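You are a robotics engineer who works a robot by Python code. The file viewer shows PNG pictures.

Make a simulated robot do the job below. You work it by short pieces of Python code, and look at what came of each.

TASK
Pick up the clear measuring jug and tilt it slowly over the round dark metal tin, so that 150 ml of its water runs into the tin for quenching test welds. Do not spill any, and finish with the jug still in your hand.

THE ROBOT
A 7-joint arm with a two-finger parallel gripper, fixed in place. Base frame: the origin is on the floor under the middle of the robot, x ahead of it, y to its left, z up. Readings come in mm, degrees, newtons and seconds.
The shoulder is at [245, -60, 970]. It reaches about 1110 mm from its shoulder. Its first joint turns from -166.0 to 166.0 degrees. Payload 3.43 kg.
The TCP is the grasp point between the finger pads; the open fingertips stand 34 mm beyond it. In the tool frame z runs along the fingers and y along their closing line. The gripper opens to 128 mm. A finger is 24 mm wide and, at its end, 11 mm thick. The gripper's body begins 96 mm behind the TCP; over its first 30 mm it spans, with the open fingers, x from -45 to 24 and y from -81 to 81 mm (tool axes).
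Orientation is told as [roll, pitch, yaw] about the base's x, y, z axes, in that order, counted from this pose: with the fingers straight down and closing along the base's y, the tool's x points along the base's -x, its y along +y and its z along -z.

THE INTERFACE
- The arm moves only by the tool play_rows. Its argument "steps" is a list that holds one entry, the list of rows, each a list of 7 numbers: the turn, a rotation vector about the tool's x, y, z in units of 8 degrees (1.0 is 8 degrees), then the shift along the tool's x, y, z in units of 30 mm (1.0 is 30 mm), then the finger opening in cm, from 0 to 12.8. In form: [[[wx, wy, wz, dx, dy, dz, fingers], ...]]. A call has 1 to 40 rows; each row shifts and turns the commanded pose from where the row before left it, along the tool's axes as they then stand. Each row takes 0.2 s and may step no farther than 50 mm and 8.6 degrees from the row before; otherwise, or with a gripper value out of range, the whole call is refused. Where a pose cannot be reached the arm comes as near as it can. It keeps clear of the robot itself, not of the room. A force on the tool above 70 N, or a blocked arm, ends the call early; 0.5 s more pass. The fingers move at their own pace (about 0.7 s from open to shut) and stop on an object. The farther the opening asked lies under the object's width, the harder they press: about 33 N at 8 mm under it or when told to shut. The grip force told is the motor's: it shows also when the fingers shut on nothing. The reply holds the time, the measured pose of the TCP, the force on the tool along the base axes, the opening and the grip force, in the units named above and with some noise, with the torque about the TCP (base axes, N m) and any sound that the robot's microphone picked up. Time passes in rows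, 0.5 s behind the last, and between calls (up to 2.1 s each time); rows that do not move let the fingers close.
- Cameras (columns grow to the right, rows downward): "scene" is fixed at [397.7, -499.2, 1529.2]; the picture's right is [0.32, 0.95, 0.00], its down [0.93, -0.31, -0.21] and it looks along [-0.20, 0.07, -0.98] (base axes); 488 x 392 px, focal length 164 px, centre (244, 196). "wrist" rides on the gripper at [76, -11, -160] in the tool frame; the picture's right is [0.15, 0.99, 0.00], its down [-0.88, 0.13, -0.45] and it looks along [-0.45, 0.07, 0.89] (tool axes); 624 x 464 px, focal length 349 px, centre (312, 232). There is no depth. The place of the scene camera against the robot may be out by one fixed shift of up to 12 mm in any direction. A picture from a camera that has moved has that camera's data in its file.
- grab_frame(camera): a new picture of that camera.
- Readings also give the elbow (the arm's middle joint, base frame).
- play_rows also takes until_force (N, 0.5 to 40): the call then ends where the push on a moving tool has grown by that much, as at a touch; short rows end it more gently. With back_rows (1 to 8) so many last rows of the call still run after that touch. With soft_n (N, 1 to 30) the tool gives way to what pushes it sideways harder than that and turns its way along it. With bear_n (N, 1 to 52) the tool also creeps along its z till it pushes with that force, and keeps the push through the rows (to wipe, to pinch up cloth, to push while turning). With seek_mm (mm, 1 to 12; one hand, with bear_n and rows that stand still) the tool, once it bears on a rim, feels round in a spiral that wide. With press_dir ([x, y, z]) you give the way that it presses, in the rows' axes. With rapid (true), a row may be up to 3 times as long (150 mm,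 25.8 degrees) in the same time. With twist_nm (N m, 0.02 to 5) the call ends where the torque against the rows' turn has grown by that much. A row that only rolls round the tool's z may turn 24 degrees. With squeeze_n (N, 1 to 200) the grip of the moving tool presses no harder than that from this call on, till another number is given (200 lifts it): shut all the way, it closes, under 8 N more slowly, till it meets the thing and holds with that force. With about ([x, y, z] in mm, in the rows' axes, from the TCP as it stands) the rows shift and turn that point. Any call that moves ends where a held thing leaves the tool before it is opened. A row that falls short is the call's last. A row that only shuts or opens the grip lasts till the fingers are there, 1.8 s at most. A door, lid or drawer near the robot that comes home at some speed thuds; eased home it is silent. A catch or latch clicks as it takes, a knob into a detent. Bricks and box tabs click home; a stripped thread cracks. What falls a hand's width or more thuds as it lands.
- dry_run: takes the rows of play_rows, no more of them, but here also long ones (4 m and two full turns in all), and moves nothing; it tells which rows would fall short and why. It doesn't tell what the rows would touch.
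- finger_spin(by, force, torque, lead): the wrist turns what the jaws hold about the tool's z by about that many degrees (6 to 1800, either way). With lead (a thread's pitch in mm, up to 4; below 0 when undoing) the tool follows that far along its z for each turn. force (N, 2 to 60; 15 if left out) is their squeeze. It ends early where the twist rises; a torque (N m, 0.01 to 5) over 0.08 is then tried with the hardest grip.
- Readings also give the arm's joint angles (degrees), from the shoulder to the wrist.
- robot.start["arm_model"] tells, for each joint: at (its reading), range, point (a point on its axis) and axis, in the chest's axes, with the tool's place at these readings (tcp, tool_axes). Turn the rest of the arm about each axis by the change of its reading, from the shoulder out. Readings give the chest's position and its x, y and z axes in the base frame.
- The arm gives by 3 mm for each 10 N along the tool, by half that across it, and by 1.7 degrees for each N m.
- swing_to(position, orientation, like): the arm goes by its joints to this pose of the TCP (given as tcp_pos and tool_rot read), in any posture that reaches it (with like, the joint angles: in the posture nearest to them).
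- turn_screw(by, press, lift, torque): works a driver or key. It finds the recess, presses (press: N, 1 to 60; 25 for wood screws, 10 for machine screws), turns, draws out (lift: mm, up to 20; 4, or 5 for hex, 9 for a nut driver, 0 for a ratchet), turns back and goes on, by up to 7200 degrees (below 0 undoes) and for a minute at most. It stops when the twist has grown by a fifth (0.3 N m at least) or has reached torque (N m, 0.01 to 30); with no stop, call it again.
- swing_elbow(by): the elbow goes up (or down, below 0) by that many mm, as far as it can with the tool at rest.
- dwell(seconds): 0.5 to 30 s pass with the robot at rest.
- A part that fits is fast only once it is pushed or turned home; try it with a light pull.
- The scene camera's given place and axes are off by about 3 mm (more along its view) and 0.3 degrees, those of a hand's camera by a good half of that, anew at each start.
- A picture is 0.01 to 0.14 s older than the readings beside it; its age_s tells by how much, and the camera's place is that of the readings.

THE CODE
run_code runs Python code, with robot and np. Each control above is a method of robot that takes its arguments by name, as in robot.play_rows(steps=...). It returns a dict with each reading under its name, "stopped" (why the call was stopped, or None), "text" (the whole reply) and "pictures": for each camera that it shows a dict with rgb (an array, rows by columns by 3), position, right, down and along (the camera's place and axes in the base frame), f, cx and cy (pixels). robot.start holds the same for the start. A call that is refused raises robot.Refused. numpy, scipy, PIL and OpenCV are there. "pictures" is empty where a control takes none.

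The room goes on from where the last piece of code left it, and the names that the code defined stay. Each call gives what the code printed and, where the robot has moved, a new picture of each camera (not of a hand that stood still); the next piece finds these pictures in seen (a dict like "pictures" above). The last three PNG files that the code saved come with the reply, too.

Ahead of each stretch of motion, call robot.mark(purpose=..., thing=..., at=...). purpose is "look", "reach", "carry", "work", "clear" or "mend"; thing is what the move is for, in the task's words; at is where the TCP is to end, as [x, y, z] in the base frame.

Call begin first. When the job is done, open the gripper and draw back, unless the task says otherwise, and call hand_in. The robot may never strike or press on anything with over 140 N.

Request:
begin()

```text
The code runs in /workdir/runs/start0.
time: 0.0
tcp_pos: [306.7, -370.3, 1258.1]
tool_rot: [0.1, 0.0, -0.1]
ft_force: [0.2, 0.7, 0.0]
moment: [-0.02, -0.02, 0.0]
grip_width: 128.1
grip_force: 0.1
joint angles: [74.0, -15.5, -8.0, 98.0, -11.0, 97.4, -70.8]
elbow: [216.3, 17.8, 1418.4]
chest position: [259.0, -0.4, 965.6]
chest axes: [[0.9999, 0.0, -0.0136], [0.0, 1.0, 0.0], [0.0136, 0.0, 0.9999]]
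at 0 s; pictures: scene, wrist
```

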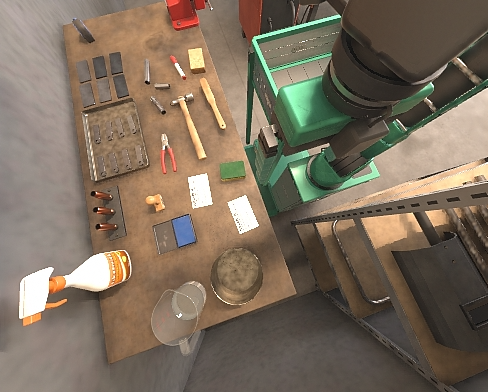

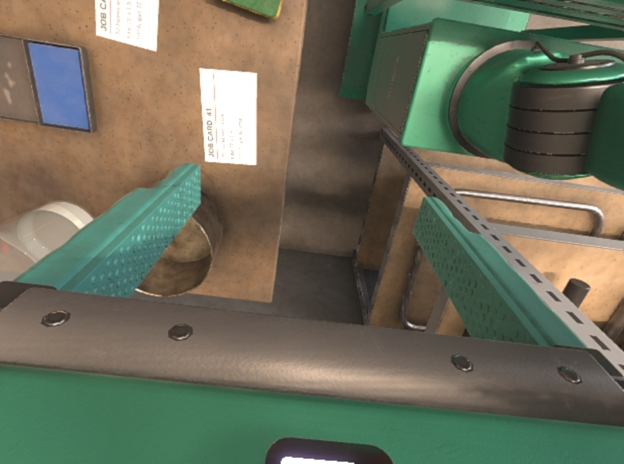

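```python
from PIL import Image
import cv2
s=robot.start
for k,v in s.items():
    if k!='pictures': print(k,v)
for c,p in s['pictures'].items():
    print(c,{k:v for k,v in p.items() if k!='rgb'})
fr=[robot.grab_frame(camera='scene') for i in range(8)]
print(fr[0].keys())
sc=np.mean([f['pictures']['scene']['rgb'].astype(float) for f in fr],0).astype(np.uint8)
def crop(im,x0,y0,x1,y1,k,name):
    c=cv2.resize(im[y0:y1,x0:x1],None,fx=k,fy=k,interpolation=cv2.INTER_CUBIC)
    Image.fromarray(c).save(name)
    return c
crop(sc,130,230,290,370,7,'a.png')
crop(sc,0,0,488,392,3,'b.png')
```

```text
stopped None
text time: 0.0
tcp_pos: [306.7, -370.3, 1258.1]
tool_rot: [0.1, 0.0, -0.1]
ft_force: [0.2, 0.7, 0.0]
moment: [-0.02, -0.02, 0.0]
grip_width: 128.1
grip_force: 0.1
joint angles: [74.0, -15.5, -8.0, 98.0, -11.0, 97.4, -70.8]
elbow: [216.3, 17.8, 1418.4]
chest position: [259.0, -0.4, 965.6]
chest axes: [[0.9999, 0.0, -0.0136], [0.0, 1.0, 0.0], [0.0136, 0.0, 0.9999]]
time 0.0
tcp_pos [306.7, -370.3, 1258.1]
tool_rot [0.1, 0.0, -0.1]
ft_force [0.2, 0.7, 0.0]
moment [-0.02, -0.02, 0.0]
grip_width 128.1
grip_force 0.1
joint angles [74.0, -15.5, -8.0, 98.0, -11.0, 97.4, -70.8]
elbow [216.3, 17.8, 1418.4]
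chest position [259.0, -0.4, 965.6]
chest axes [[0.9999, 0.0, -0.0136], [0.0, 1.0, 0.0], [0.0136, 0.0, 0.9999]]
arm_model {'at': [74.03, -15.53, -8.02, 97.98, -11.04, 97.42, -70.82], 'range': [[-164.0, 164.0], [-84.0, 118.0], [-147.0, 147.0], [2.0, 147.0], [-84.0, 84.0], [-115.0, 115.0], [-172.0, 172.0]], 'point': [[-11.2, -60.0, -146.5], [-13.2, -60.0, 3.5], [-25.1, -24.8, 135.1], [-47.6, 17.8, 453.2], [-7.3, -289.4, 535.7], [20.5, -370.2, 547.6], [22.3, -370.2, 477.6]], 'axis': [[0.0136, 0.0, -0.9999], [0.9613, 0.2751, 0.0131], [-0.0868, 0.2574, 0.9624], [0.9884, 0.1433, 0.0508], [0.0686, -0.1223, -0.9901], [0.9441, 0.3287, 0.0248], [0.0264, -0.0003, -0.9997]], 'slides': [False, False, False, False, False, False, False], 'tcp': [27.1, -370.2, 296.7], 'tool_axes': [[-0.9997, -0.0002, -0.0264], [-0.0001, 1.0, -0.0003], [0.0264, -0.0003, -0.9997]]}
scene {'position': array([ 397.7, -499.2, 1529.2]), 'right': array([0.3212, 0.947 , 0.    ]), 'down': array([ 0.9265, -0.3142, -0.2072]), 'along': array([-0.1962,  0.0666, -0.9783]), 'f': 163.5, 'cx': 244.0, 'cy': 196.0, 'age_s': 0.054}
wrist {'position': array([ 229.8, -382.3, 1417.2]), 'right': array([-1.464e-01,  9.892e-01, -1.000e-04]), 'down': array([0.8809, 0.1304, 0.455 ]), 'along': array([ 0.4502,  0.0665, -0.8905]), 'f': 349.4, 'cx': 312.0, 'cy': 232.0, 'age_s': 0.046}
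dict_keys(['stopped', 'text', 'taken', 'pictures'])
at 0 s; pictures: a.png, b.png
```

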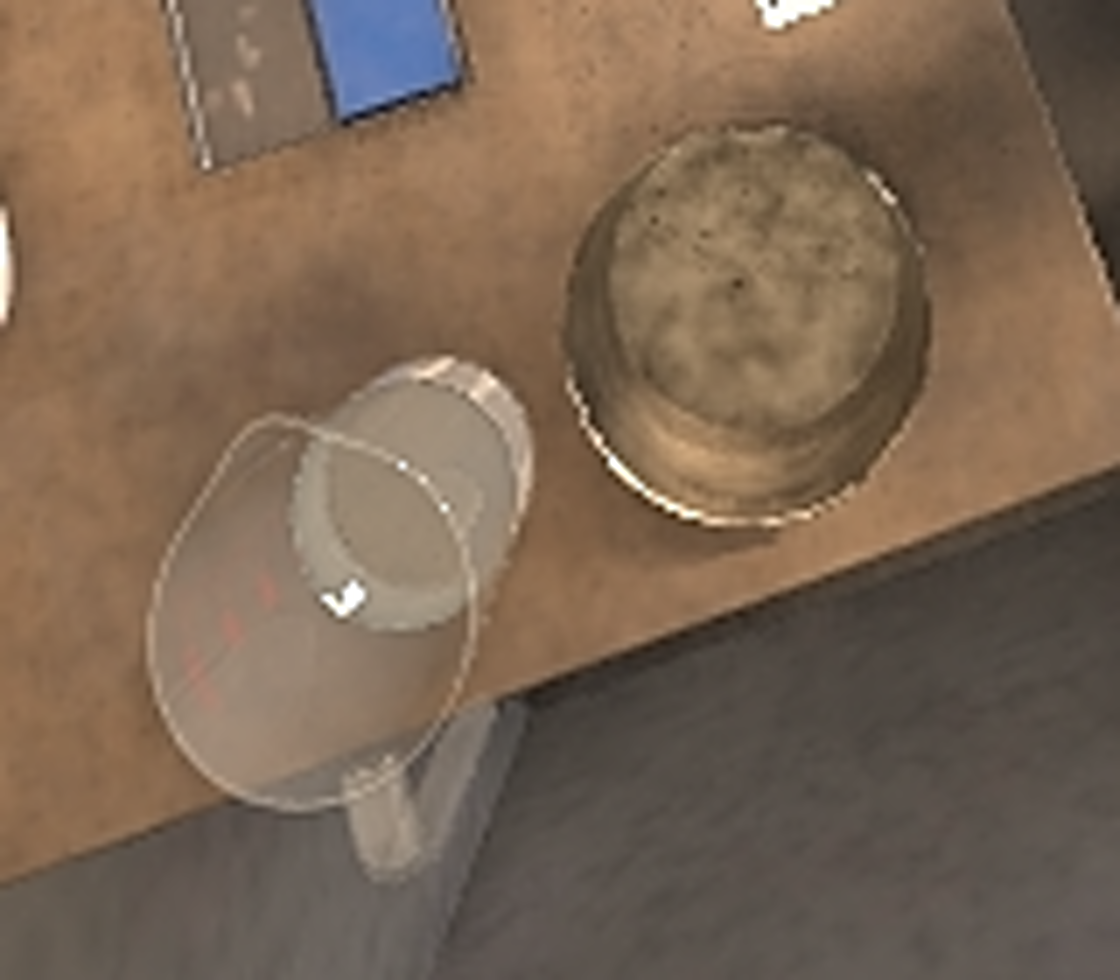

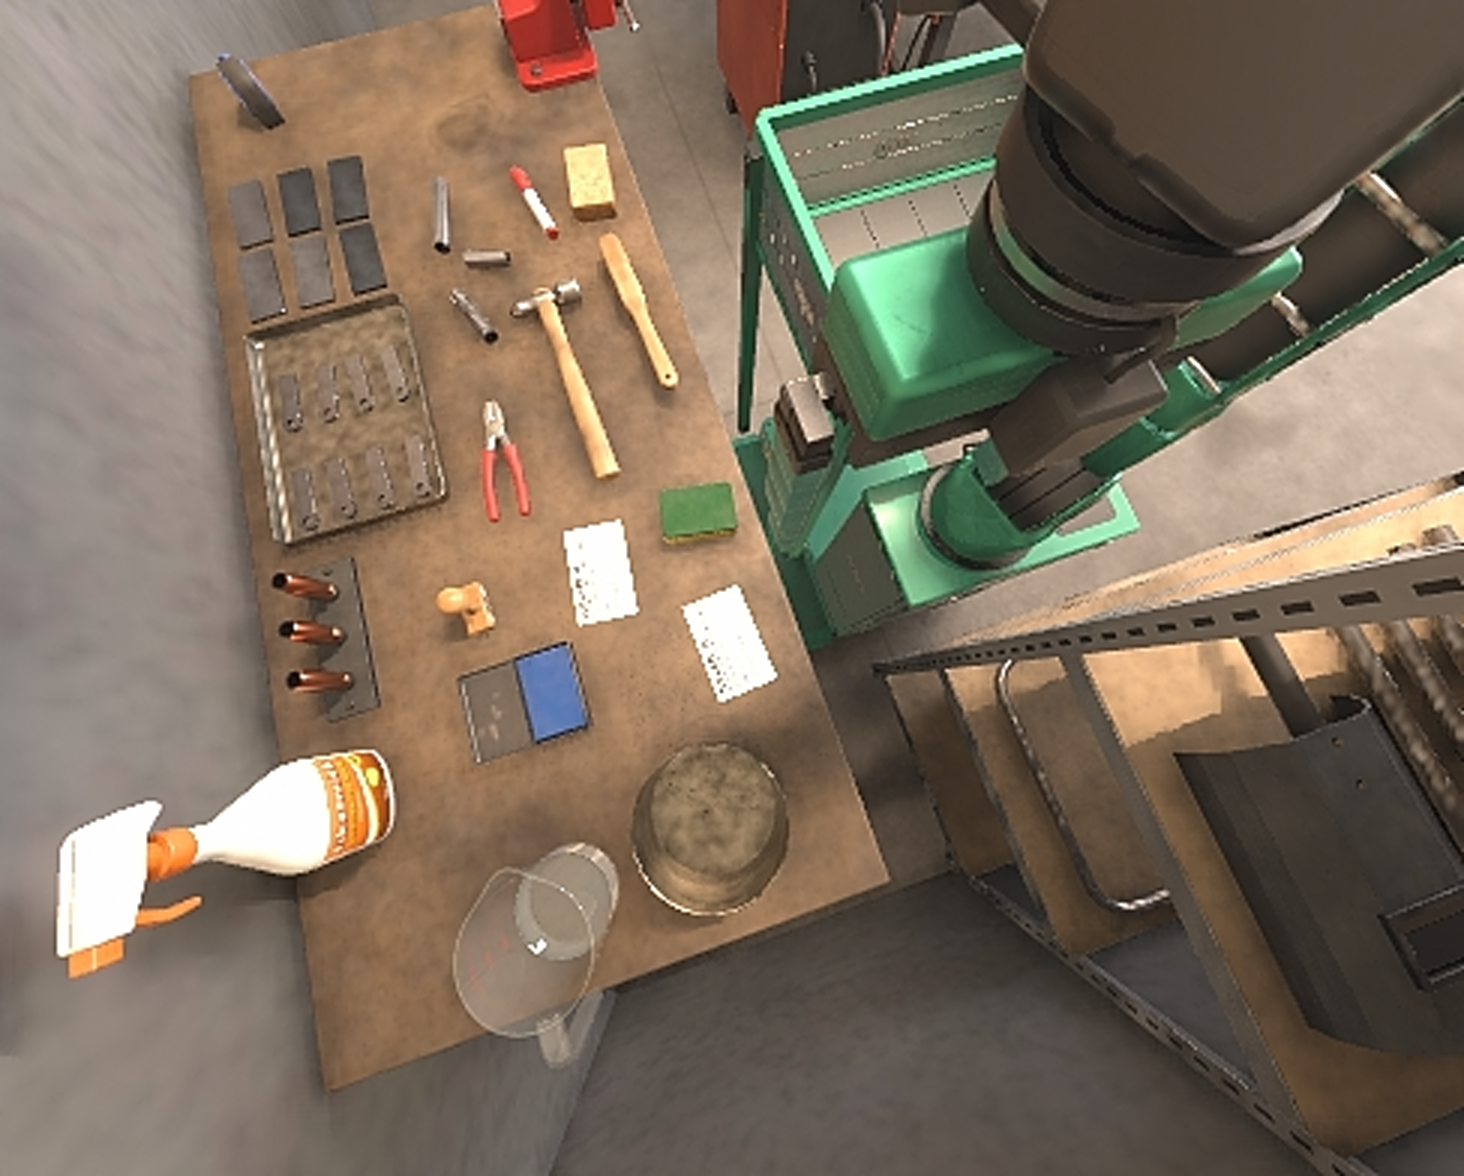

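```python
def grab(cam,n=6):
    fr=[robot.grab_frame(camera=cam)['pictures'][cam] for i in range(n)]
    p=dict(fr[-1]); p['rgb']=np.mean([f['rgb'].astype(float) for f in fr],0).round().astype(np.uint8)
    for k in ['position','right','down','along']: p[k]=np.mean([f[k] for f in fr],0)
    return p
S0=grab('scene'); W0=grab('wrist')
def ray(p,u,v):
    d=np.array(p['along'])+np.array(p['right'])*(u-p['cx'])/p['f']+np.array(p['down'])*(v-p['cy'])/p['f']
    return np.array(p['position'],float),d/np.linalg.norm(d)
def onz(p,u,v,z):
    o,d=ray(p,u,v); return o+d*(z-o[2])/d[2]
def proj(p,X):
    X=np.atleast_2d(X)-p['position']
    z=X@p['along']
    return np.c_[p['cx']+p['f']*(X@p['right'])/z,p['cy']+p['f']*(X@p['down'])/z]
def tri(*obs):
    A=np.zeros((3,3));b=np.zeros(3)
    for p,u,v in obs:
        o,d=ray(p,u,v);M=np.eye(3)-np.outer(d,d);A+=M;b+=M@o
    X=np.linalg.solve(A,b)
    return X,[np.linalg.norm(np.cross(X-ray(p,u,v)[0],ray(p,u,v)[1])) for p,u,v in obs]
np.set_printoptions(precision=2,suppress=True)
for n,a,b in [('corner',(889/3,880/3),(272,302)),('card1',(736/3,586/3),(256,72)),('card2',(777/3,677/3),(256,164)),('card3',(724/3,701/3),(205,162)),('card4',(683/3,606/3),(200,68)),('pad',(593/3,727/3),(95,131))]:
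    print(n,tri((S0,*a),(W0,*b)))
crop(W0['rgb'],0,0,624,464,2,'a.png')
crop(W0['rgb'],0,150,300,330,4,'b.png')
```

```text
corner (array([ 667.76, -393.65,  875.73]), [np.float64(3.1057978734430964), np.float64(3.1057978734433016)])
card1 (array([ 265.93, -452.46,  888.26]), [np.float64(3.682688335447703), np.float64(3.6826883354476356)])
card2 (array([ 395.95, -442.08,  887.84]), [np.float64(4.591974358476084), np.float64(4.591974358476101)])
card3 (array([ 401.61, -516.65,  898.4 ]), [np.float64(5.6030005547119455), np.float64(5.603000554711846)])
card4 (array([ 271.12, -526.77,  897.33]), [np.float64(2.9984116616491807), np.float64(2.998411661649115)])
pad (array([ 379.94, -681.34,  889.88]), [np.float64(3.7460615290065324), np.float64(3.7460615290062735)])
at 0 s; pictures: a.png, b.png
```

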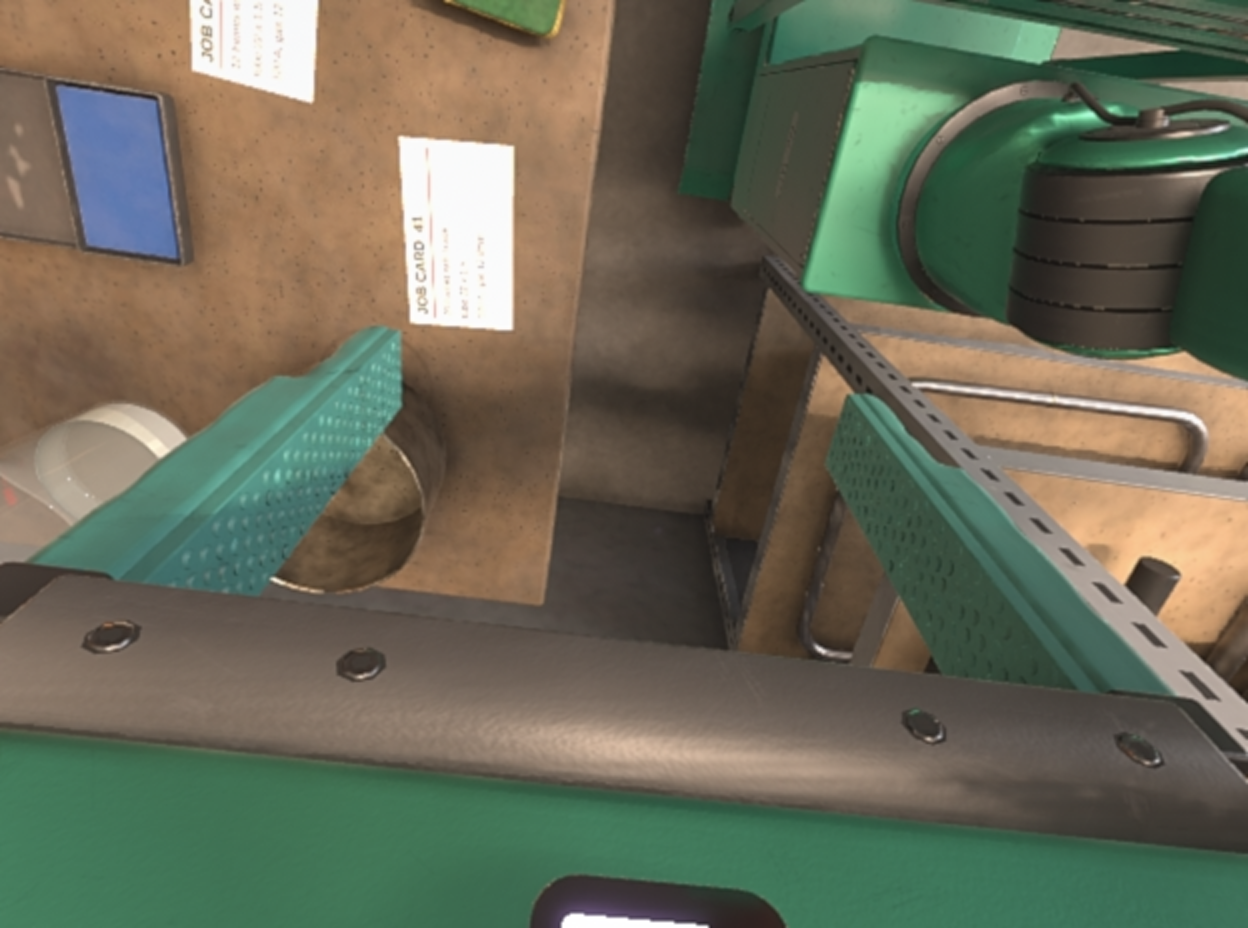

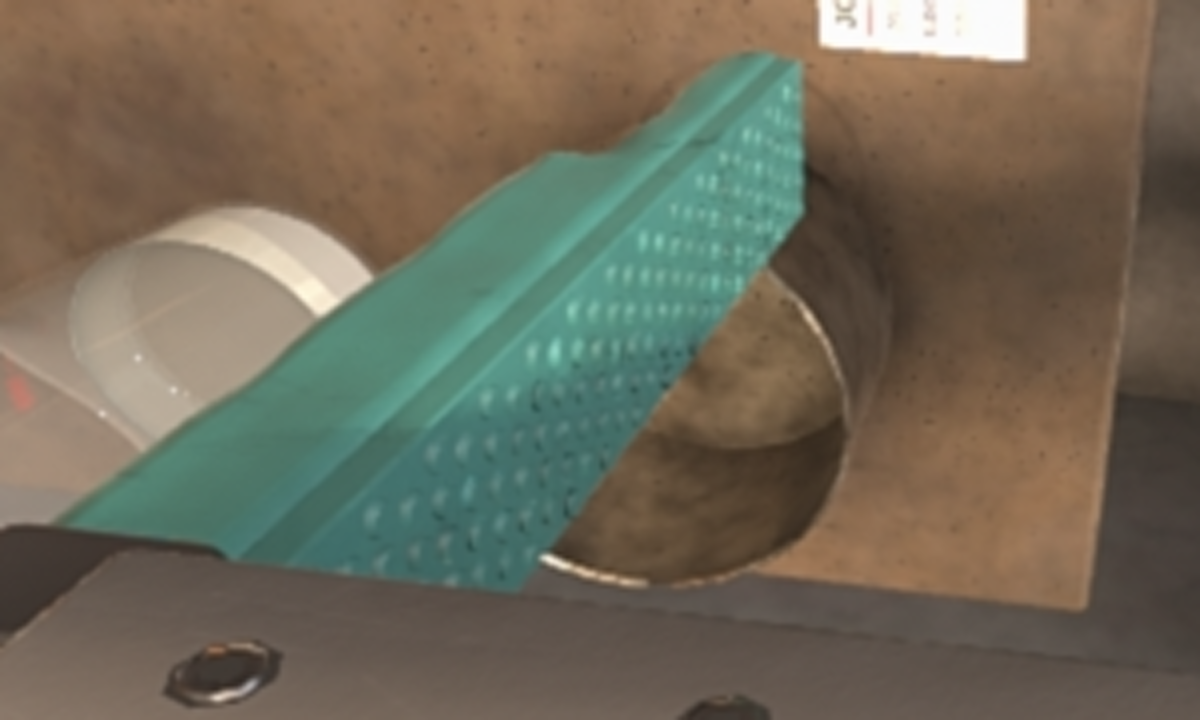

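```python
from scipy.optimize import least_squares
def ortho(p,z,x0,x1,y0,y1,k=2):
    xs=np.arange(x0,x1,1/k); ys=np.arange(y0,y1,1/k)
    Y,X=np.meshgrid(ys,xs)
    uv=proj(p,np.c_[X.ravel(),Y.ravel(),np.full(X.size,z)]).astype(np.float32)-0.5
    im=cv2.remap(p['rgb'],uv[:,0].reshape(X.shape),uv[:,1].reshape(X.shape),cv2.INTER_CUBIC)
    return im
def grid(im,x0,x1,y0,y1,k,st=100):
    im=im.copy()
    for x in range(int(np.ceil(x0/st))*st,x1,st):
        cv2.line(im,(0,int((x-x0)*k)),(im.shape[1],int((x-x0)*k)),(0,255,255),1); cv2.putText(im,str(x),(2,int((x-x0)*k)-3),0,0.5,(255,255,0),1)
    for y in range(int(np.ceil(y0/st))*st,y1,st):
        cv2.line(im,(int((y-y0)*k),0),(int((y-y0)*k),im.shape[0]),(0,255,255),1); cv2.putText(im,str(y),(int((y-y0)*k)+2,14),0,0.5,(255,255,0),1)
    return im
B=(100,900,-1250,-200)
Image.fromarray(grid(ortho(S0,888,*B,1.3),*B,1.3)).save('a.png')
def fitc(P):
    P=np.array(P)[:,:2]
    r=least_squares(lambda q:np.linalg.norm(P-q[:2],axis=1)-q[2],[*P.mean(0),50]);return r.x,np.std(r.fun)
def A7(pts): return [(130+u/7,230+v/7) for u,v in pts]
rim=A7([(150,640),(160,590),(165,720),(210,780),(290,810),(350,798),(430,738),(465,670),(477,600),(462,535),(420,478)])
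water=A7([(292,520),(305,465),(305,575),(345,618),(400,632),(450,618),(495,570),(518,490),(505,435),(465,393),(420,381),(370,395)])
base=A7([(400,362),(445,355),(490,371),(522,408),(535,460),(530,505)])
trim=A7([(563,340),(572,390),(615,465),(680,513),(750,527),(820,510),(890,450),(932,330),(922,250),(880,185),(780,125),(700,128),(620,185),(580,255)])
tbot=A7([(610,290),(630,360),(690,418),(760,432),(830,412),(885,345),(898,280),(620,220)])
for z in [888,900,920,940,960,980,1000,1020,1040,1060,1080]:
    print(z,*[f"{n} {fitc([onz(S0,u,v,z) for u,v in pts])[0]}" for n,pts in [('rim',rim),('water',water),('base',base),('trim',trim),('tbot',tbot)]])
crop(S0['rgb'],140,270,220,365,12,'b.png')
```

```text
888 rim [ 602.81 -821.63   79.91] water [ 567.51 -765.15   56.6 ] base [ 556.27 -750.     53.82] trim [ 540.47 -574.64   96.22] tbot [ 521.23 -565.27   75.71]
900 rim [ 598.97 -815.6    78.42] water [ 564.33 -760.17   55.54] base [ 553.3  -745.31   52.81] trim [ 537.79 -573.22   94.42] tbot [ 518.92 -564.03   74.29]
920 rim [ 592.57 -805.54   75.92] water [ 559.04 -751.88   53.77] base [ 548.35 -737.49   51.13] trim [ 533.34 -570.87   91.42] tbot [ 515.07 -561.97   71.93]
940 rim [ 586.17 -795.49   73.43] water [ 553.74 -743.58   52.01] base [ 543.41 -729.66   49.45] trim [ 528.89 -568.52   88.42] tbot [ 511.21 -559.91   69.57]
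960 rim [ 579.78 -785.43   70.94] water [ 548.44 -735.29   50.24] base [ 538.46 -721.84   47.77] trim [ 524.44 -566.17   85.42] tbot [ 507.36 -557.85   67.21]
980 rim [ 573.38 -775.37   68.45] water [ 543.15 -726.99   48.48] base [ 533.52 -714.02   46.1 ] trim [ 519.98 -563.81   82.42] tbot [ 503.51 -555.79   64.85]
1000 rim [ 566.98 -765.31   65.95] water [ 537.85 -718.7    46.71] base [ 528.57 -706.2    44.42] trim [ 515.53 -561.46   79.42] tbot [ 499.65 -553.73   62.49]
1020 rim [ 560.58 -755.26   63.46] water [ 532.55 -710.4    44.95] base [ 523.62 -698.37   42.74] trim [ 511.08 -559.11   76.41] tbot [ 495.8  -551.67   60.12]
1040 rim [ 554.19 -745.2    60.97] water [ 527.26 -702.11   43.18] base [ 518.68 -690.55   41.06] trim [ 506.62 -556.75   73.41] tbot [ 491.95 -549.61   57.76]
1060 rim [ 547.79 -735.14   58.48] water [ 521.96 -693.81   41.42] base [ 513.73 -682.73   39.38] trim [ 502.17 -554.4    70.41] tbot [ 488.09 -547.55   55.4 ]
1080 rim [ 541.39 -725.09   55.98] water [ 516.66 -685.51   39.65] base [ 508.79 -674.9    37.7 ] trim [ 497.72 -552.05   67.41] tbot [ 484.24 -545.48   53.04]
at 0 s; pictures: a.png, b.png
```

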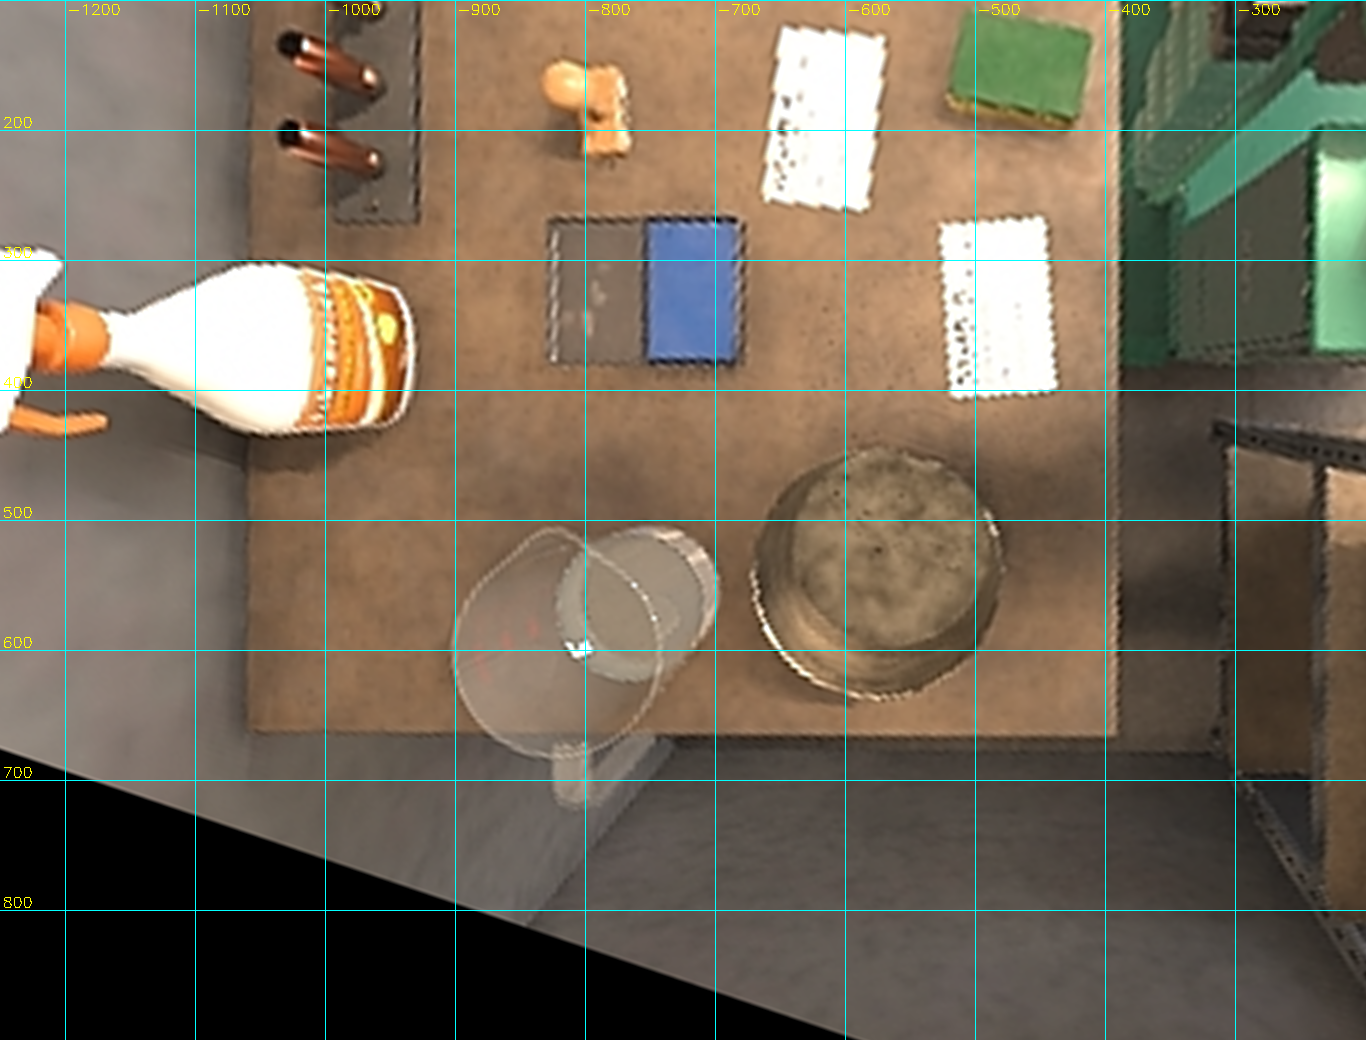

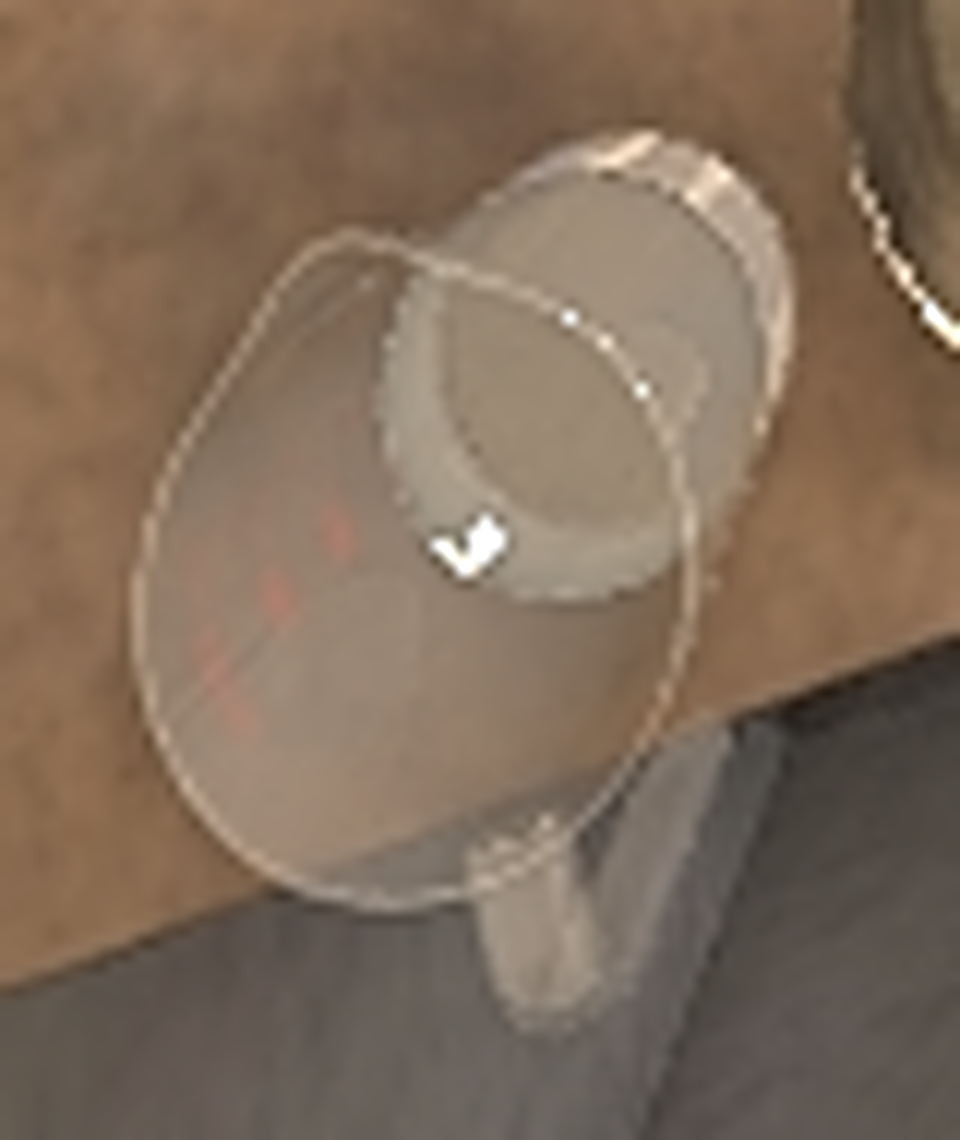

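```python
from scipy.spatial.transform import Rotation as Rot
am=s['arm_model']; CP=np.array(s['chest position']); CA=np.array(s['chest axes']).T
q0=np.array(am['at']); rng=np.array(am['range']); PT=np.array(am['point']); AX=np.array(am['axis']); AX=AX/np.linalg.norm(AX,axis=1)[:,None]
R0=np.diag([-1.,1,-1])
def rpy2R(rpy): return Rot.from_euler('xyz',rpy,degrees=True).as_matrix()@R0
def R2rpy(R): return Rot.from_matrix(R@R0.T).as_euler('xyz',degrees=True)
def fk(q,pts=False):
    R=np.eye(3);t=np.zeros(3);P=[]
    for i in range(7):
        P.append(CP+CA@(R@PT[i]+t))
        Ri=Rot.from_rotvec(AX[i]*np.radians(q[i]-q0[i])).as_matrix()
        t=t+R@(PT[i]-Ri@PT[i]);R=R@Ri
    p=CP+CA@(R@np.array(am['tcp'])+t); Rt=CA@R@np.array(am['tool_axes']).T
    return (p,Rt,np.array(P)) if pts else (p,Rt)
print(fk(q0,True))
def ik(p,R,qs,w=0.02):
    def f(q):
        a,b=fk(q); return np.r_[a-p,300*Rot.from_matrix(b@R.T).as_rotvec(),w*(q-qs)]
    r=least_squares(f,np.clip(qs,rng[:,0]+.1,rng[:,1]-.1),bounds=(rng[:,0],rng[:,1]))
    return r.x,np.linalg.norm(r.fun[:6])
for z in [985,1030,1070]:
  for pit in [-20,-10,0,10,20,30]:
    q,e=ik(np.array([646,-747,z]),rpy2R([0,pit,0]),q0); print('handle',z,pit,q,round(e,1),rpy2R([0,pit,0])[:,2])
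for az in [0,10,20]:
  for ph in [30,45,55]:
    h=np.array([np.cos(np.radians(az)),np.sin(np.radians(az)),0]); zt=-h*np.cos(np.radians(ph))-np.array([0,0,np.sin(np.radians(ph))])
    R=rpy2R([0,90-ph,az]); q,e=ik(np.array([556,-750,968])-20*zt,R,q0); print('body',az,ph,q,round(e,1),R[:,2],zt)
print('wall',onz(W0,300,250,0),'shelf post',onz(W0,383,131,0),onz(S0,875/3,668/3,0))
```

```text
(array([ 290.13, -370.6 , 1261.9 ]), array([[-1.  , -0.  ,  0.01],
       [-0.  ,  1.  , -0.  ],
       [-0.01, -0.  , -1.  ]]), array([[ 245.81,  -60.4 ,  819.27],
       [ 245.85,  -60.4 ,  969.28],
       [ 235.74,  -25.2 , 1101.03],
       [ 217.57,   17.4 , 1419.4 ],
       [ 258.99, -289.8 , 1501.35],
       [ 286.95, -370.6 , 1512.87],
       [ 287.79, -370.6 , 1442.85]]))
handle 985 -20 [ 75.74  46.51  20.31  56.63  -8.67  69.05 -54.3 ] 0.0 [ 0.34  0.   -0.94]
handle 985 -10 [ 67.3   48.61  10.76  48.96  -3.04  77.95 -57.49] 0.0 [ 0.17  0.   -0.98]
handle 985 0 [ 59.86  53.08  -0.06  39.09  -1.08  87.82 -58.82] 0.0 [ 0.  0. -1.]
handle 985 10 [ 55.29  61.16  -9.69  23.7   -1.18 100.47 -59.2 ] 0.1 [-0.17  0.   -0.98]
handle 985 20 [ 52.89  68.24 -18.89  11.11  -0.06 110.28 -61.58] 11.3 [-0.34  0.   -0.94]
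handle 985 30 [ 49.8   69.96 -28.49  11.06  -0.06 112.91 -63.68] 25.6 [-0.5   0.   -0.87]
handle 1030 -20 [ 75.59  46.08  22.36  51.19  -5.8   74.95 -55.33] 0.0 [ 0.34  0.   -0.94]
handle 1030 -10 [ 66.78  48.9   11.3   42.    -1.27  84.57 -58.4 ] 0.0 [ 0.17  0.   -0.98]
handle 1030 0 [ 59.83  55.04   0.05  28.81  -0.46  96.15 -59.34] 0.0 [ 0.  0. -1.]
handle 1030 10 [ 56.17  64.08  -9.69  11.15  -0.06 109.12 -60.76] 7.7 [-0.17  0.   -0.98]
handle 1030 20 [ 52.75  65.33 -19.51  11.07  -0.05 111.84 -62.59] 22.6 [-0.34  0.   -0.94]
handle 1030 30 [ 49.57  67.1  -29.52  11.05  -0.05 114.36 -65.22] 36.2 [-0.5   0.   -0.87]
handle 1070 -20 [ 74.67  46.36  23.41  44.81  -2.72  80.85 -56.85] 0.0 [ 0.34  0.   -0.94]
handle 1070 -10 [ 65.76  50.55  11.1   32.94   0.22  91.86 -59.26] 0.0 [ 0.17  0.   -0.98]
handle 1070 0 [ 59.77  60.78   0.    11.27  -0.04 107.48 -59.73] 4.1 [ 0.  0. -1.]
handle 1070 10 [ 56.1   61.53  -9.96  11.08  -0.05 110.35 -61.21] 19.7 [-0.17  0.   -0.98]
handle 1070 20 [ 52.59  62.78 -20.13  11.05  -0.05 113.01 -63.5 ] 34.2 [-0.34  0.   -0.94]
handle 1070 30 [ 49.14  64.32 -30.61  11.77  -0.05 115.   -66.61] 47.1 [-0.5   0.   -0.87]
body 0 30 [ 43.61  76.62 -60.22  18.76  -0.08 115.   -77.16] 22.6 [-0.87  0.   -0.5 ] [-0.87 -0.   -0.5 ]
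body 0 45 [ 48.6   72.1  -45.01  15.45  -0.13 115.   -72.16] 8.7 [-0.71  0.   -0.71] [-0.71 -0.   -0.71]
body 0 55 [ 50.88  66.79 -33.8   20.47  -4.97 110.56 -64.58] 0.1 [-0.57  0.   -0.82] [-0.57 -0.   -0.82]
body 10 30 [ 40.83  73.57 -58.72  24.87 -13.69 107.49 -68.82] 0.0 [-0.85 -0.15 -0.5 ] [-0.85 -0.15 -0.5 ]
body 10 45 [ 42.04  65.12 -47.22  33.18 -12.86 100.93 -67.32] 0.0 [-0.7  -0.12 -0.71] [-0.7  -0.12 -0.71]
body 10 55 [ 44.27  59.61 -39.21  38.46 -11.08  96.36 -67.86] 0.0 [-0.56 -0.1  -0.82] [-0.56 -0.1  -0.82]
body 20 30 [ 28.72  69.93 -67.97  47.41 -13.08  87.62 -76.44] 0.0 [-0.81 -0.3  -0.5 ] [-0.81 -0.3  -0.5 ]
body 20 45 [ 33.56  61.15 -54.87  48.81 -11.84  86.27 -76.79] 0.0 [-0.66 -0.24 -0.71] [-0.66 -0.24 -0.71]
body 20 55 [ 38.28  55.87 -45.11  49.91 -11.06  85.18 -77.09] 0.0 [-0.54 -0.2  -0.82] [-0.54 -0.2  -0.82]
wall [1048.04 -318.16    0.  ] shelf post [459.72 -63.63   0.  ] [471.06 -58.85   0.  ]
at 0 s; pictures: none, as the robot has not moved
```

```python
cmd={'p':np.array(s['tcp_pos'],float),'R':rpy2R([0,0,0]),'g':12.8}
LOG=[]
def mkrows(poses,p=None,R=None):
    p=cmd['p'] if p is None else p; R=cmd['R'] if R is None else R
    rows=[]
    for (pn,Rn,g) in poses:
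        w=np.degrees(Rot.from_matrix(R.T@Rn).as_rotvec())/8; d=R.T@(pn-p)/30
        rows.append([float(x) for x in (*w,*d,g)]); p,R=pn,Rn
    return rows
def play(poses,quiet=False,**kw):
    r=robot.play_rows(steps=[mkrows(poses)],**kw)
    cmd['p'],cmd['R'],cmd['g']=poses[-1]
    LOG.append({k:v for k,v in r.items() if k!='pictures'})
    if not quiet:
        print(r['text']); print('cmd',cmd['p'],R2rpy(cmd['R']),'fk',fk(np.array(r['joint angles']))[0],'stopped',r['stopped'])
    return r
def ease(n): 
    t=np.arange(1,n+1)/n; return (1-np.cos(np.pi*t))/2
def line(p1,R1,g1,n):
    p0,Ra,g0=cmd['p'],cmd['R'],cmd['g']; w=Rot.from_matrix(R1@Ra.T).as_rotvec()
    return [(p0+(np.array(p1,float)-p0)*e,Rot.from_rotvec(w*e).as_matrix()@Ra,g1) for e in ease(n)]
P=line([455,-560,1205],rpy2R([0,0,0]),5.6,10)
print(robot.dry_run(steps=[mkrows(P)])['text'])
robot.mark(purpose='reach',thing='clear measuring jug',at=[646,-747,990])
r=play(P)
W1=grab('wrist'); S1=grab('scene')
crop(W1['rgb'],0,0,624,464,2,'a.png')
```

```text
every row is in reach
time: 3.2
tcp_pos: [452.8, -558.7, 1205.6]
tool_rot: [-0.1, 0.4, 0.1]
ft_force: [-0.3, 0.0, -0.4]
moment: [-0.02, -0.05, 0.01]
grip_width: 55.9
grip_force: 0.0
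joint angles: [68.9, 11.5, 1.2, 76.6, 7.6, 91.6, -75.3]
elbow: [290.0, -181.8, 1407.1]
joints allow a turn about the tool's z of: [320.0, -190.0]
chest position: [258.7, -0.5, 965.6]
chest axes: [[0.9999, 0.0, -0.0137], [0.0, 1.0, 0.0], [0.0137, 0.0, 0.9999]]
cmd [ 455. -560. 1205.] [0. 0. 0.] fk [ 437.86 -559.4  1211.4 ] stopped None
at 3 s; pictures: scene, wrist, a.png
```

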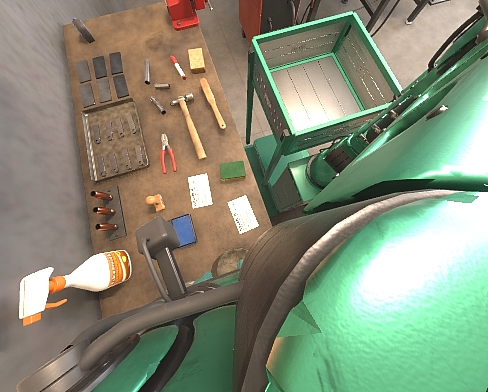

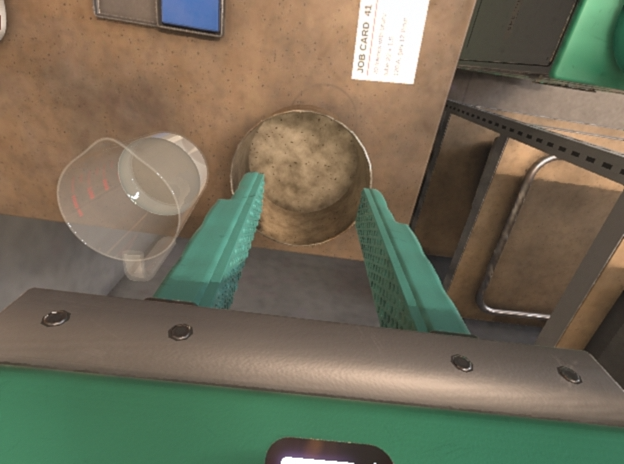

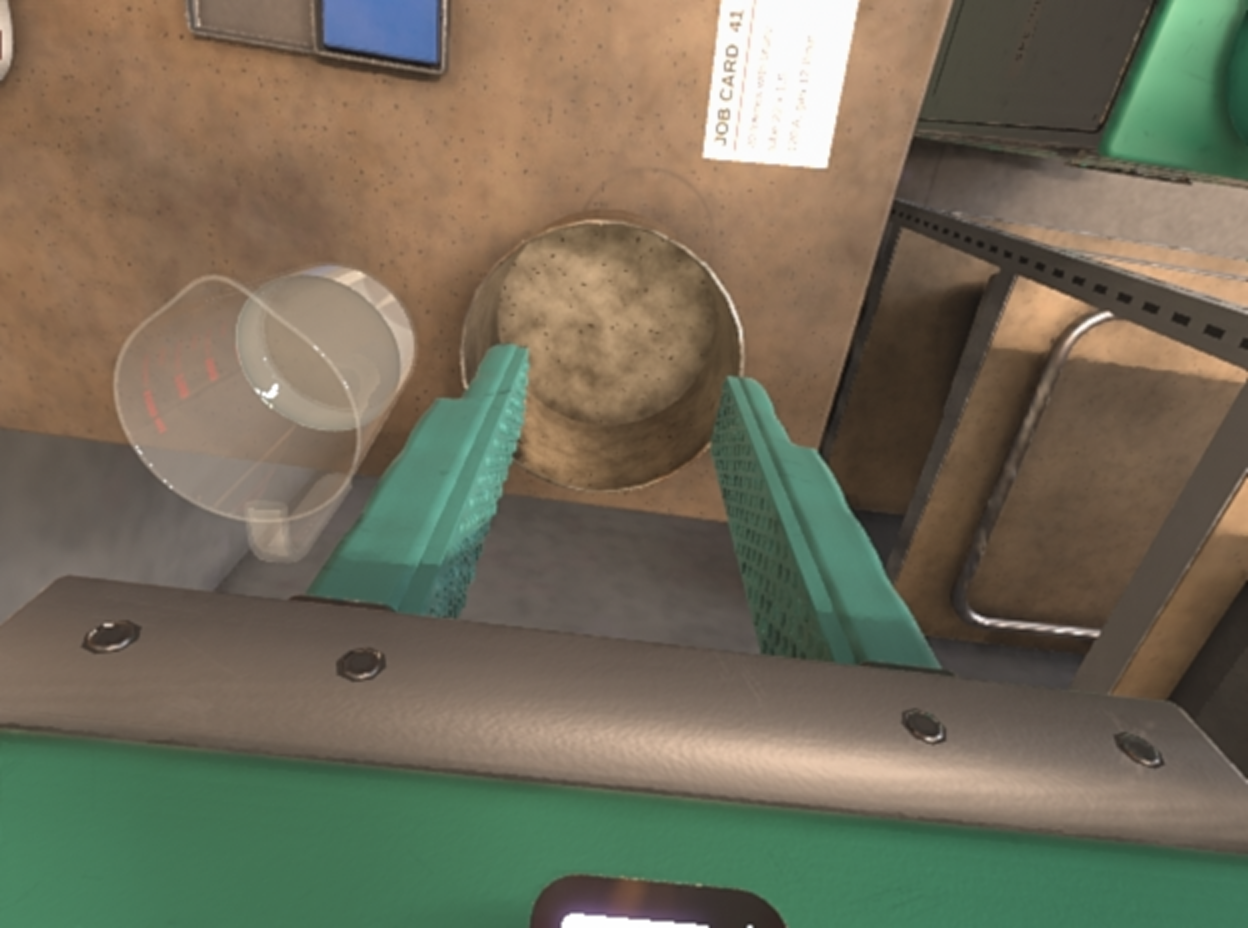

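```python
W1=grab('wrist',16)
def crop2(im,x0,y0,x1,y1,k,name,lo=0.5,hi=99.5):
    c=im[y0:y1,x0:x1].astype(np.float32); a,b=np.percentile(c,[lo,hi])
    c=cv2.resize((c-a)/(b-a)*255,None,fx=k,fy=k,interpolation=cv2.INTER_CUBIC).clip(0,255).astype(np.uint8)
    if name: Image.fromarray(c).save(name)
    return c
crop2(W1['rgb'],50,120,220,295,7,'a.png')
crop2(W1['rgb'],220,100,385,260,7,'b.png')
for n,a,b in [('card2',(256.5,165),(413.5,84)),('card3',(205,161.5),(351.5,78.7)),('pad',(95.5,132.5),(222.5,38.5))]:
    print(n,tri((W0,*a),(W1,*b)))
print({k:v for k,v in W1.items() if k!='rgb'})
```

```text
card2 (array([ 389.78, -443.43,  902.36]), [np.float64(0.44139453325623706), np.float64(0.44139453325627176)])
card3 (array([ 395.  , -519.72,  904.51]), [np.float64(0.49533427832591576), np.float64(0.4953342783260296)])
pad (array([ 374.91, -674.97,  906.08]), [np.float64(0.3373460065222978), np.float64(0.33734600652216984)])
{'position': array([ 376.8, -570.9, 1364.8]), 'right': array([-0.15,  0.99, -0.  ]), 'down': array([0.88, 0.13, 0.45]), 'along': array([ 0.45,  0.07, -0.89]), 'f': 349.4, 'cx': 312.0, 'cy': 232.0, 'age_s': 0.049}
at 3 s; pictures: a.png, b.png
```

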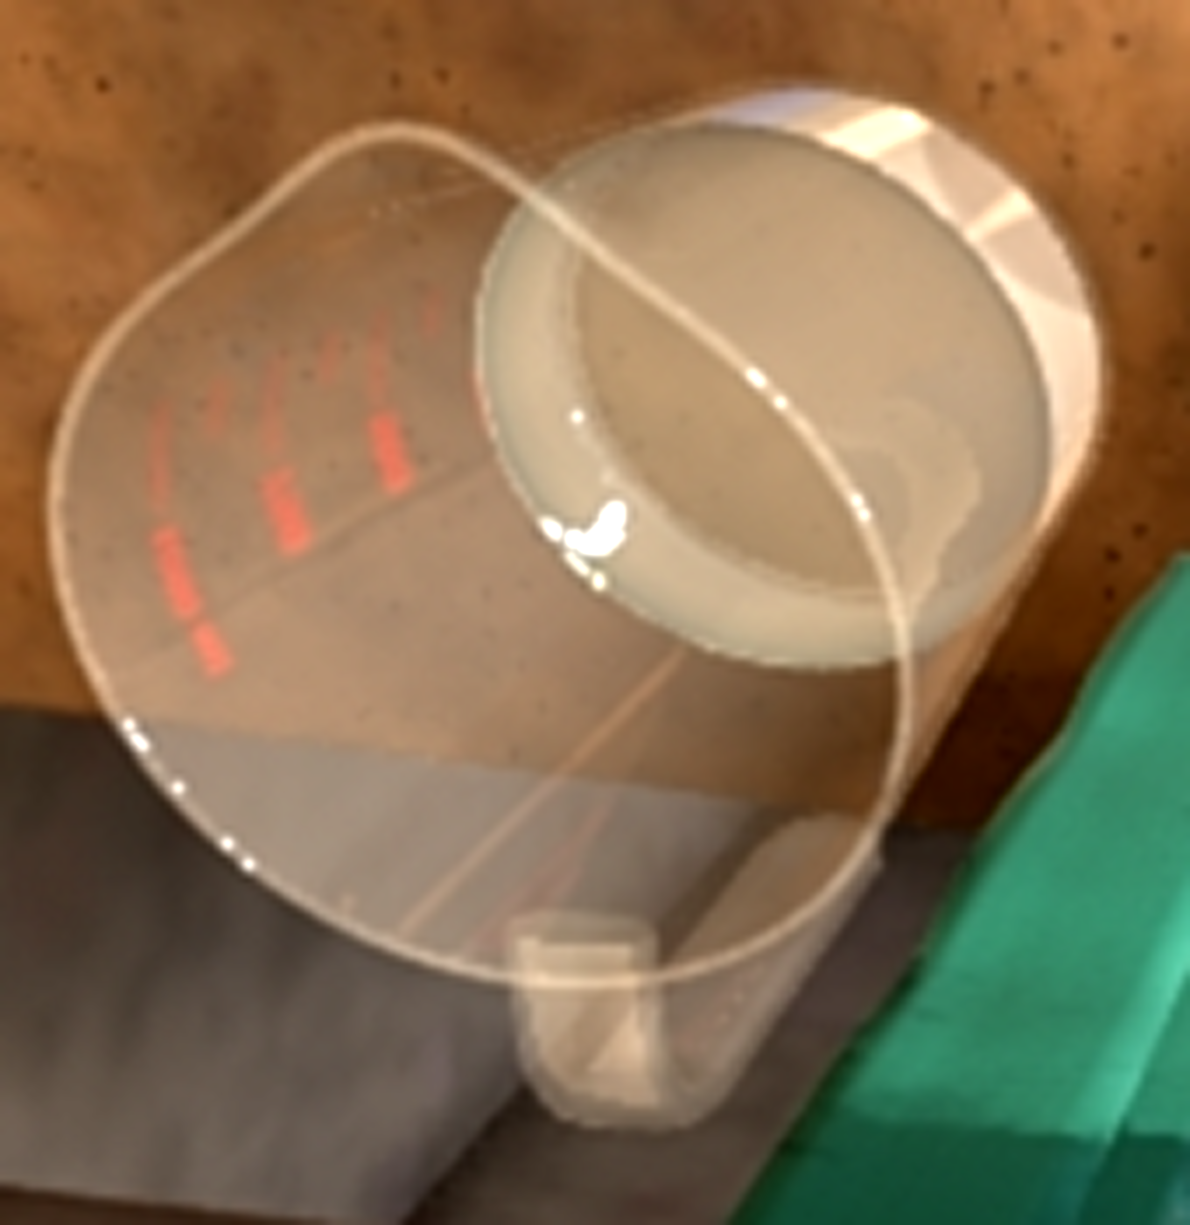

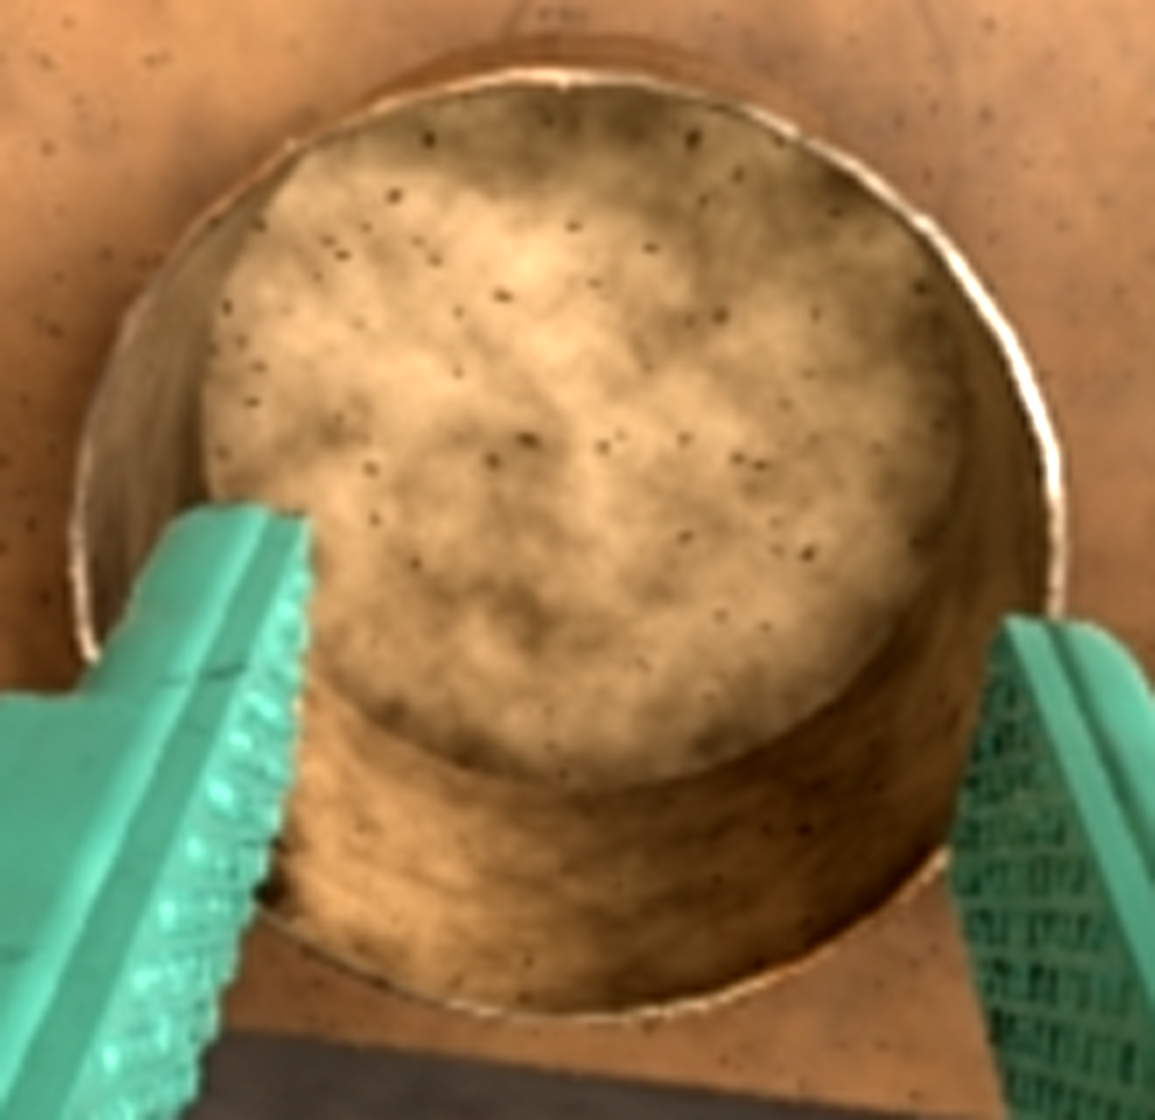

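```python
np.set_printoptions(precision=3,suppress=True,linewidth=160)
def Z(pts,x0,y0,k): return [(x0+u/k,y0+v/k) for u,v in pts]
rim1=Z([(55,500),(66,420),(70,610),(130,728),(180,790),(240,856),(330,915),(420,955),(500,975),(600,983),(700,970),(800,922),(870,840),(900,770),(908,700),(897,610),(860,508),(820,445)],50,120,7)
wat1=Z([(475,340),(487,270),(560,175),(620,140),(710,122),(810,138),(900,180),(970,238),(1025,320),(1052,430),(1040,520),(980,610),(880,664),(810,670),(720,655),(640,615),(540,520),(495,440)],50,120,7)
bas1=Z([(790,88),(860,95),(930,120),(1010,180),(1070,260),(1103,360),(1098,440)],50,120,7)
bot1=Z([(575,290),(585,370),(630,460),(700,530),(780,575),(860,592)],50,120,7)
trim1=Z([(560,76),(400,97),(290,150),(215,220),(130,330),(85,450),(76,560),(92,650),(470,1010),(580,1020),(700,1005),(830,950),(935,865),(1055,590),(1052,470),(1010,340),(940,240),(860,170),(760,115),(660,85),(300,928)],220,100,7)
tbot1=Z([(203,420),(222,290),(280,185),(350,700),(450,765),(580,790),(720,770),(830,705),(915,600),(965,450),(960,340)],220,100,7)
def shifted(p,sh): q=dict(p); q['position']=p['position']+sh; return q
def cres(p,pts,c,z,r): return np.array([np.linalg.norm(onz(p,u,v,z)[:2]-c)-r for u,v in pts])
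tp=[((889/3,880/3),(272.5,302.3),None),((736/3,586/3),(256.5,72.7),None),((777/3,677/3),(256.5,165),(413.5,84)),((724/3,701/3),(205,161.5),(351.5,78.7)),((683/3,606/3),(200,68.3),None)]
def f(x):
    zt,cx,cy,zr,rr,zw,rw,rb,tx,ty,tz,tr,tb=x[:13]; S=shifted(S0,x[13:16]); c=np.array([cx,cy]);t=np.array([tx,ty])
    o=[cres(W1,rim1,c,zr,rr),cres(W1,wat1,c,zw,rw),cres(W1,bas1,c,zt,rb),cres(W1,bot1,c,zt+3,rb-2),cres(W1,trim1,t,tz,tr),cres(W1,tbot1,t,zt+2,tb),
       .4*cres(S,rim,c,zr,rr),.4*cres(S,water,c,zw,rw),.4*cres(S,base,c,zt,rb),.4*cres(S,trim,t,tz,tr),.4*cres(S,tbot,t,zt+2,tb),x[13:16]/15]
    for a,b,d in tp:
        o.append(.3*(onz(S,*a,zt)-onz(W0,*b,zt))[:2])
        if d: o.append((onz(W1,*d,zt)-onz(W0,*b,zt))[:2])
    return np.concatenate(o)
r_=least_squares(f,[900,556,-750,1040,62,940,53,53,521,-565,980,82,76,0,0,0]); X=r_.x
print(dict(zip('zt,cx,cy,zr,rr,zw,rw,rb,tx,ty,tz,tr,tb,sx,sy,sz'.split(','),X.round(1).tolist())),np.std(r_.fun))
Ss=shifted(S0,X[13:16])
print('spout',[onz(W1,u,v,X[3]) for u,v in Z([(300,175),(350,140),(400,128),(450,142),(500,175)],50,120,7)])
print('spout tri',tri((W1,*Z([(400,128)],50,120,7)[0]),(Ss,*Z([(350,232)],140,270,12)[0])))
for z in [X[3],X[3]-8,X[3]-15,X[3]-25]:
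    print(z,[onz(W1,u,v,z).round(1) for u,v in Z([(515,935),(645,940),(525,1070),(560,1115),(665,1110)],50,120,7)])
for z in [920,935,950]:
    print(z,[onz(W1,u,v,z).round(1) for u,v in Z([(785,822),(865,820),(883,862)],50,120,7)])
B=(450,700,-850,-640)
Image.fromarray(np.hstack([grid(ortho(W1,X[3],*B,4),*B,4,50),grid(ortho(Ss,X[3],*B,4),*B,4,50)])).save('a.png')
```

```text
{'zt': 903.4, 'cx': 542.7, 'cy': -741.4, 'zr': 1041.0, 'rr': 59.3, 'zw': 939.0, 'rw': 51.3, 'rb': 50.8, 'tx': 505.7, 'ty': -563.6, 'tz': 991.5, 'tr': 78.4, 'tb': 72.8, 'sx': -8.5, 'sy': -2.2, 'sz': -11.1} 0.48035248578934137
spout [array([ 479.315, -760.066, 1040.959]), array([ 473.656, -752.981, 1040.959]), array([ 471.104, -746.327, 1040.959]), array([ 472.004, -740.056, 1040.959]), array([ 475.455, -733.995, 1040.959])]
spout tri (array([ 465.836, -732.225, 1061.094]), [np.float64(2.9666365283365925), np.float64(2.966636528336562)])
1040.95914331389 [array([ 593.9, -743. , 1041. ]), array([ 591.8, -723.3, 1041. ]), array([ 618.8, -743.7, 1041. ]), array([ 626.8, -739. , 1041. ]), array([ 623.3, -722.4, 1041. ])]
1032.95914331389 [array([ 599.2, -747.2, 1033. ]), array([ 597.2, -727.1, 1033. ]), array([ 624.8, -748. , 1033. ]), array([ 632.9, -743.1, 1033. ]), array([ 629.4, -726.1, 1033. ])]
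1025.95914331389 [array([ 603.9, -750.9, 1026. ]), array([ 601.8, -730.4, 1026. ]), array([ 630.1, -751.7, 1026. ]), array([ 638.3, -746.8, 1026. ]), array([ 634.8, -729.4, 1026. ])]
1015.9591433138901 [array([ 610.6, -756.2, 1016. ]), array([ 608.4, -735.1, 1016. ]), array([ 637.5, -757.1, 1016. ]), array([ 646.1, -752. , 1016. ]), array([ 642.4, -734.1, 1016. ])]
920 [array([ 639.3, -749.8,  920. ]), array([ 636.4, -733.6,  920. ]), array([ 645.8, -730.2,  920. ])]
935 [array([ 630.4, -743.8,  935. ]), array([ 627.7, -728.1,  935. ]), array([ 636.8, -724.8,  935. ])]
950 [array([ 621.6, -737.8,  950. ]), array([ 618.9, -722.6,  950. ]), array([ 627.7, -719.4,  950. ])]
at 3 s; pictures: a.png
```

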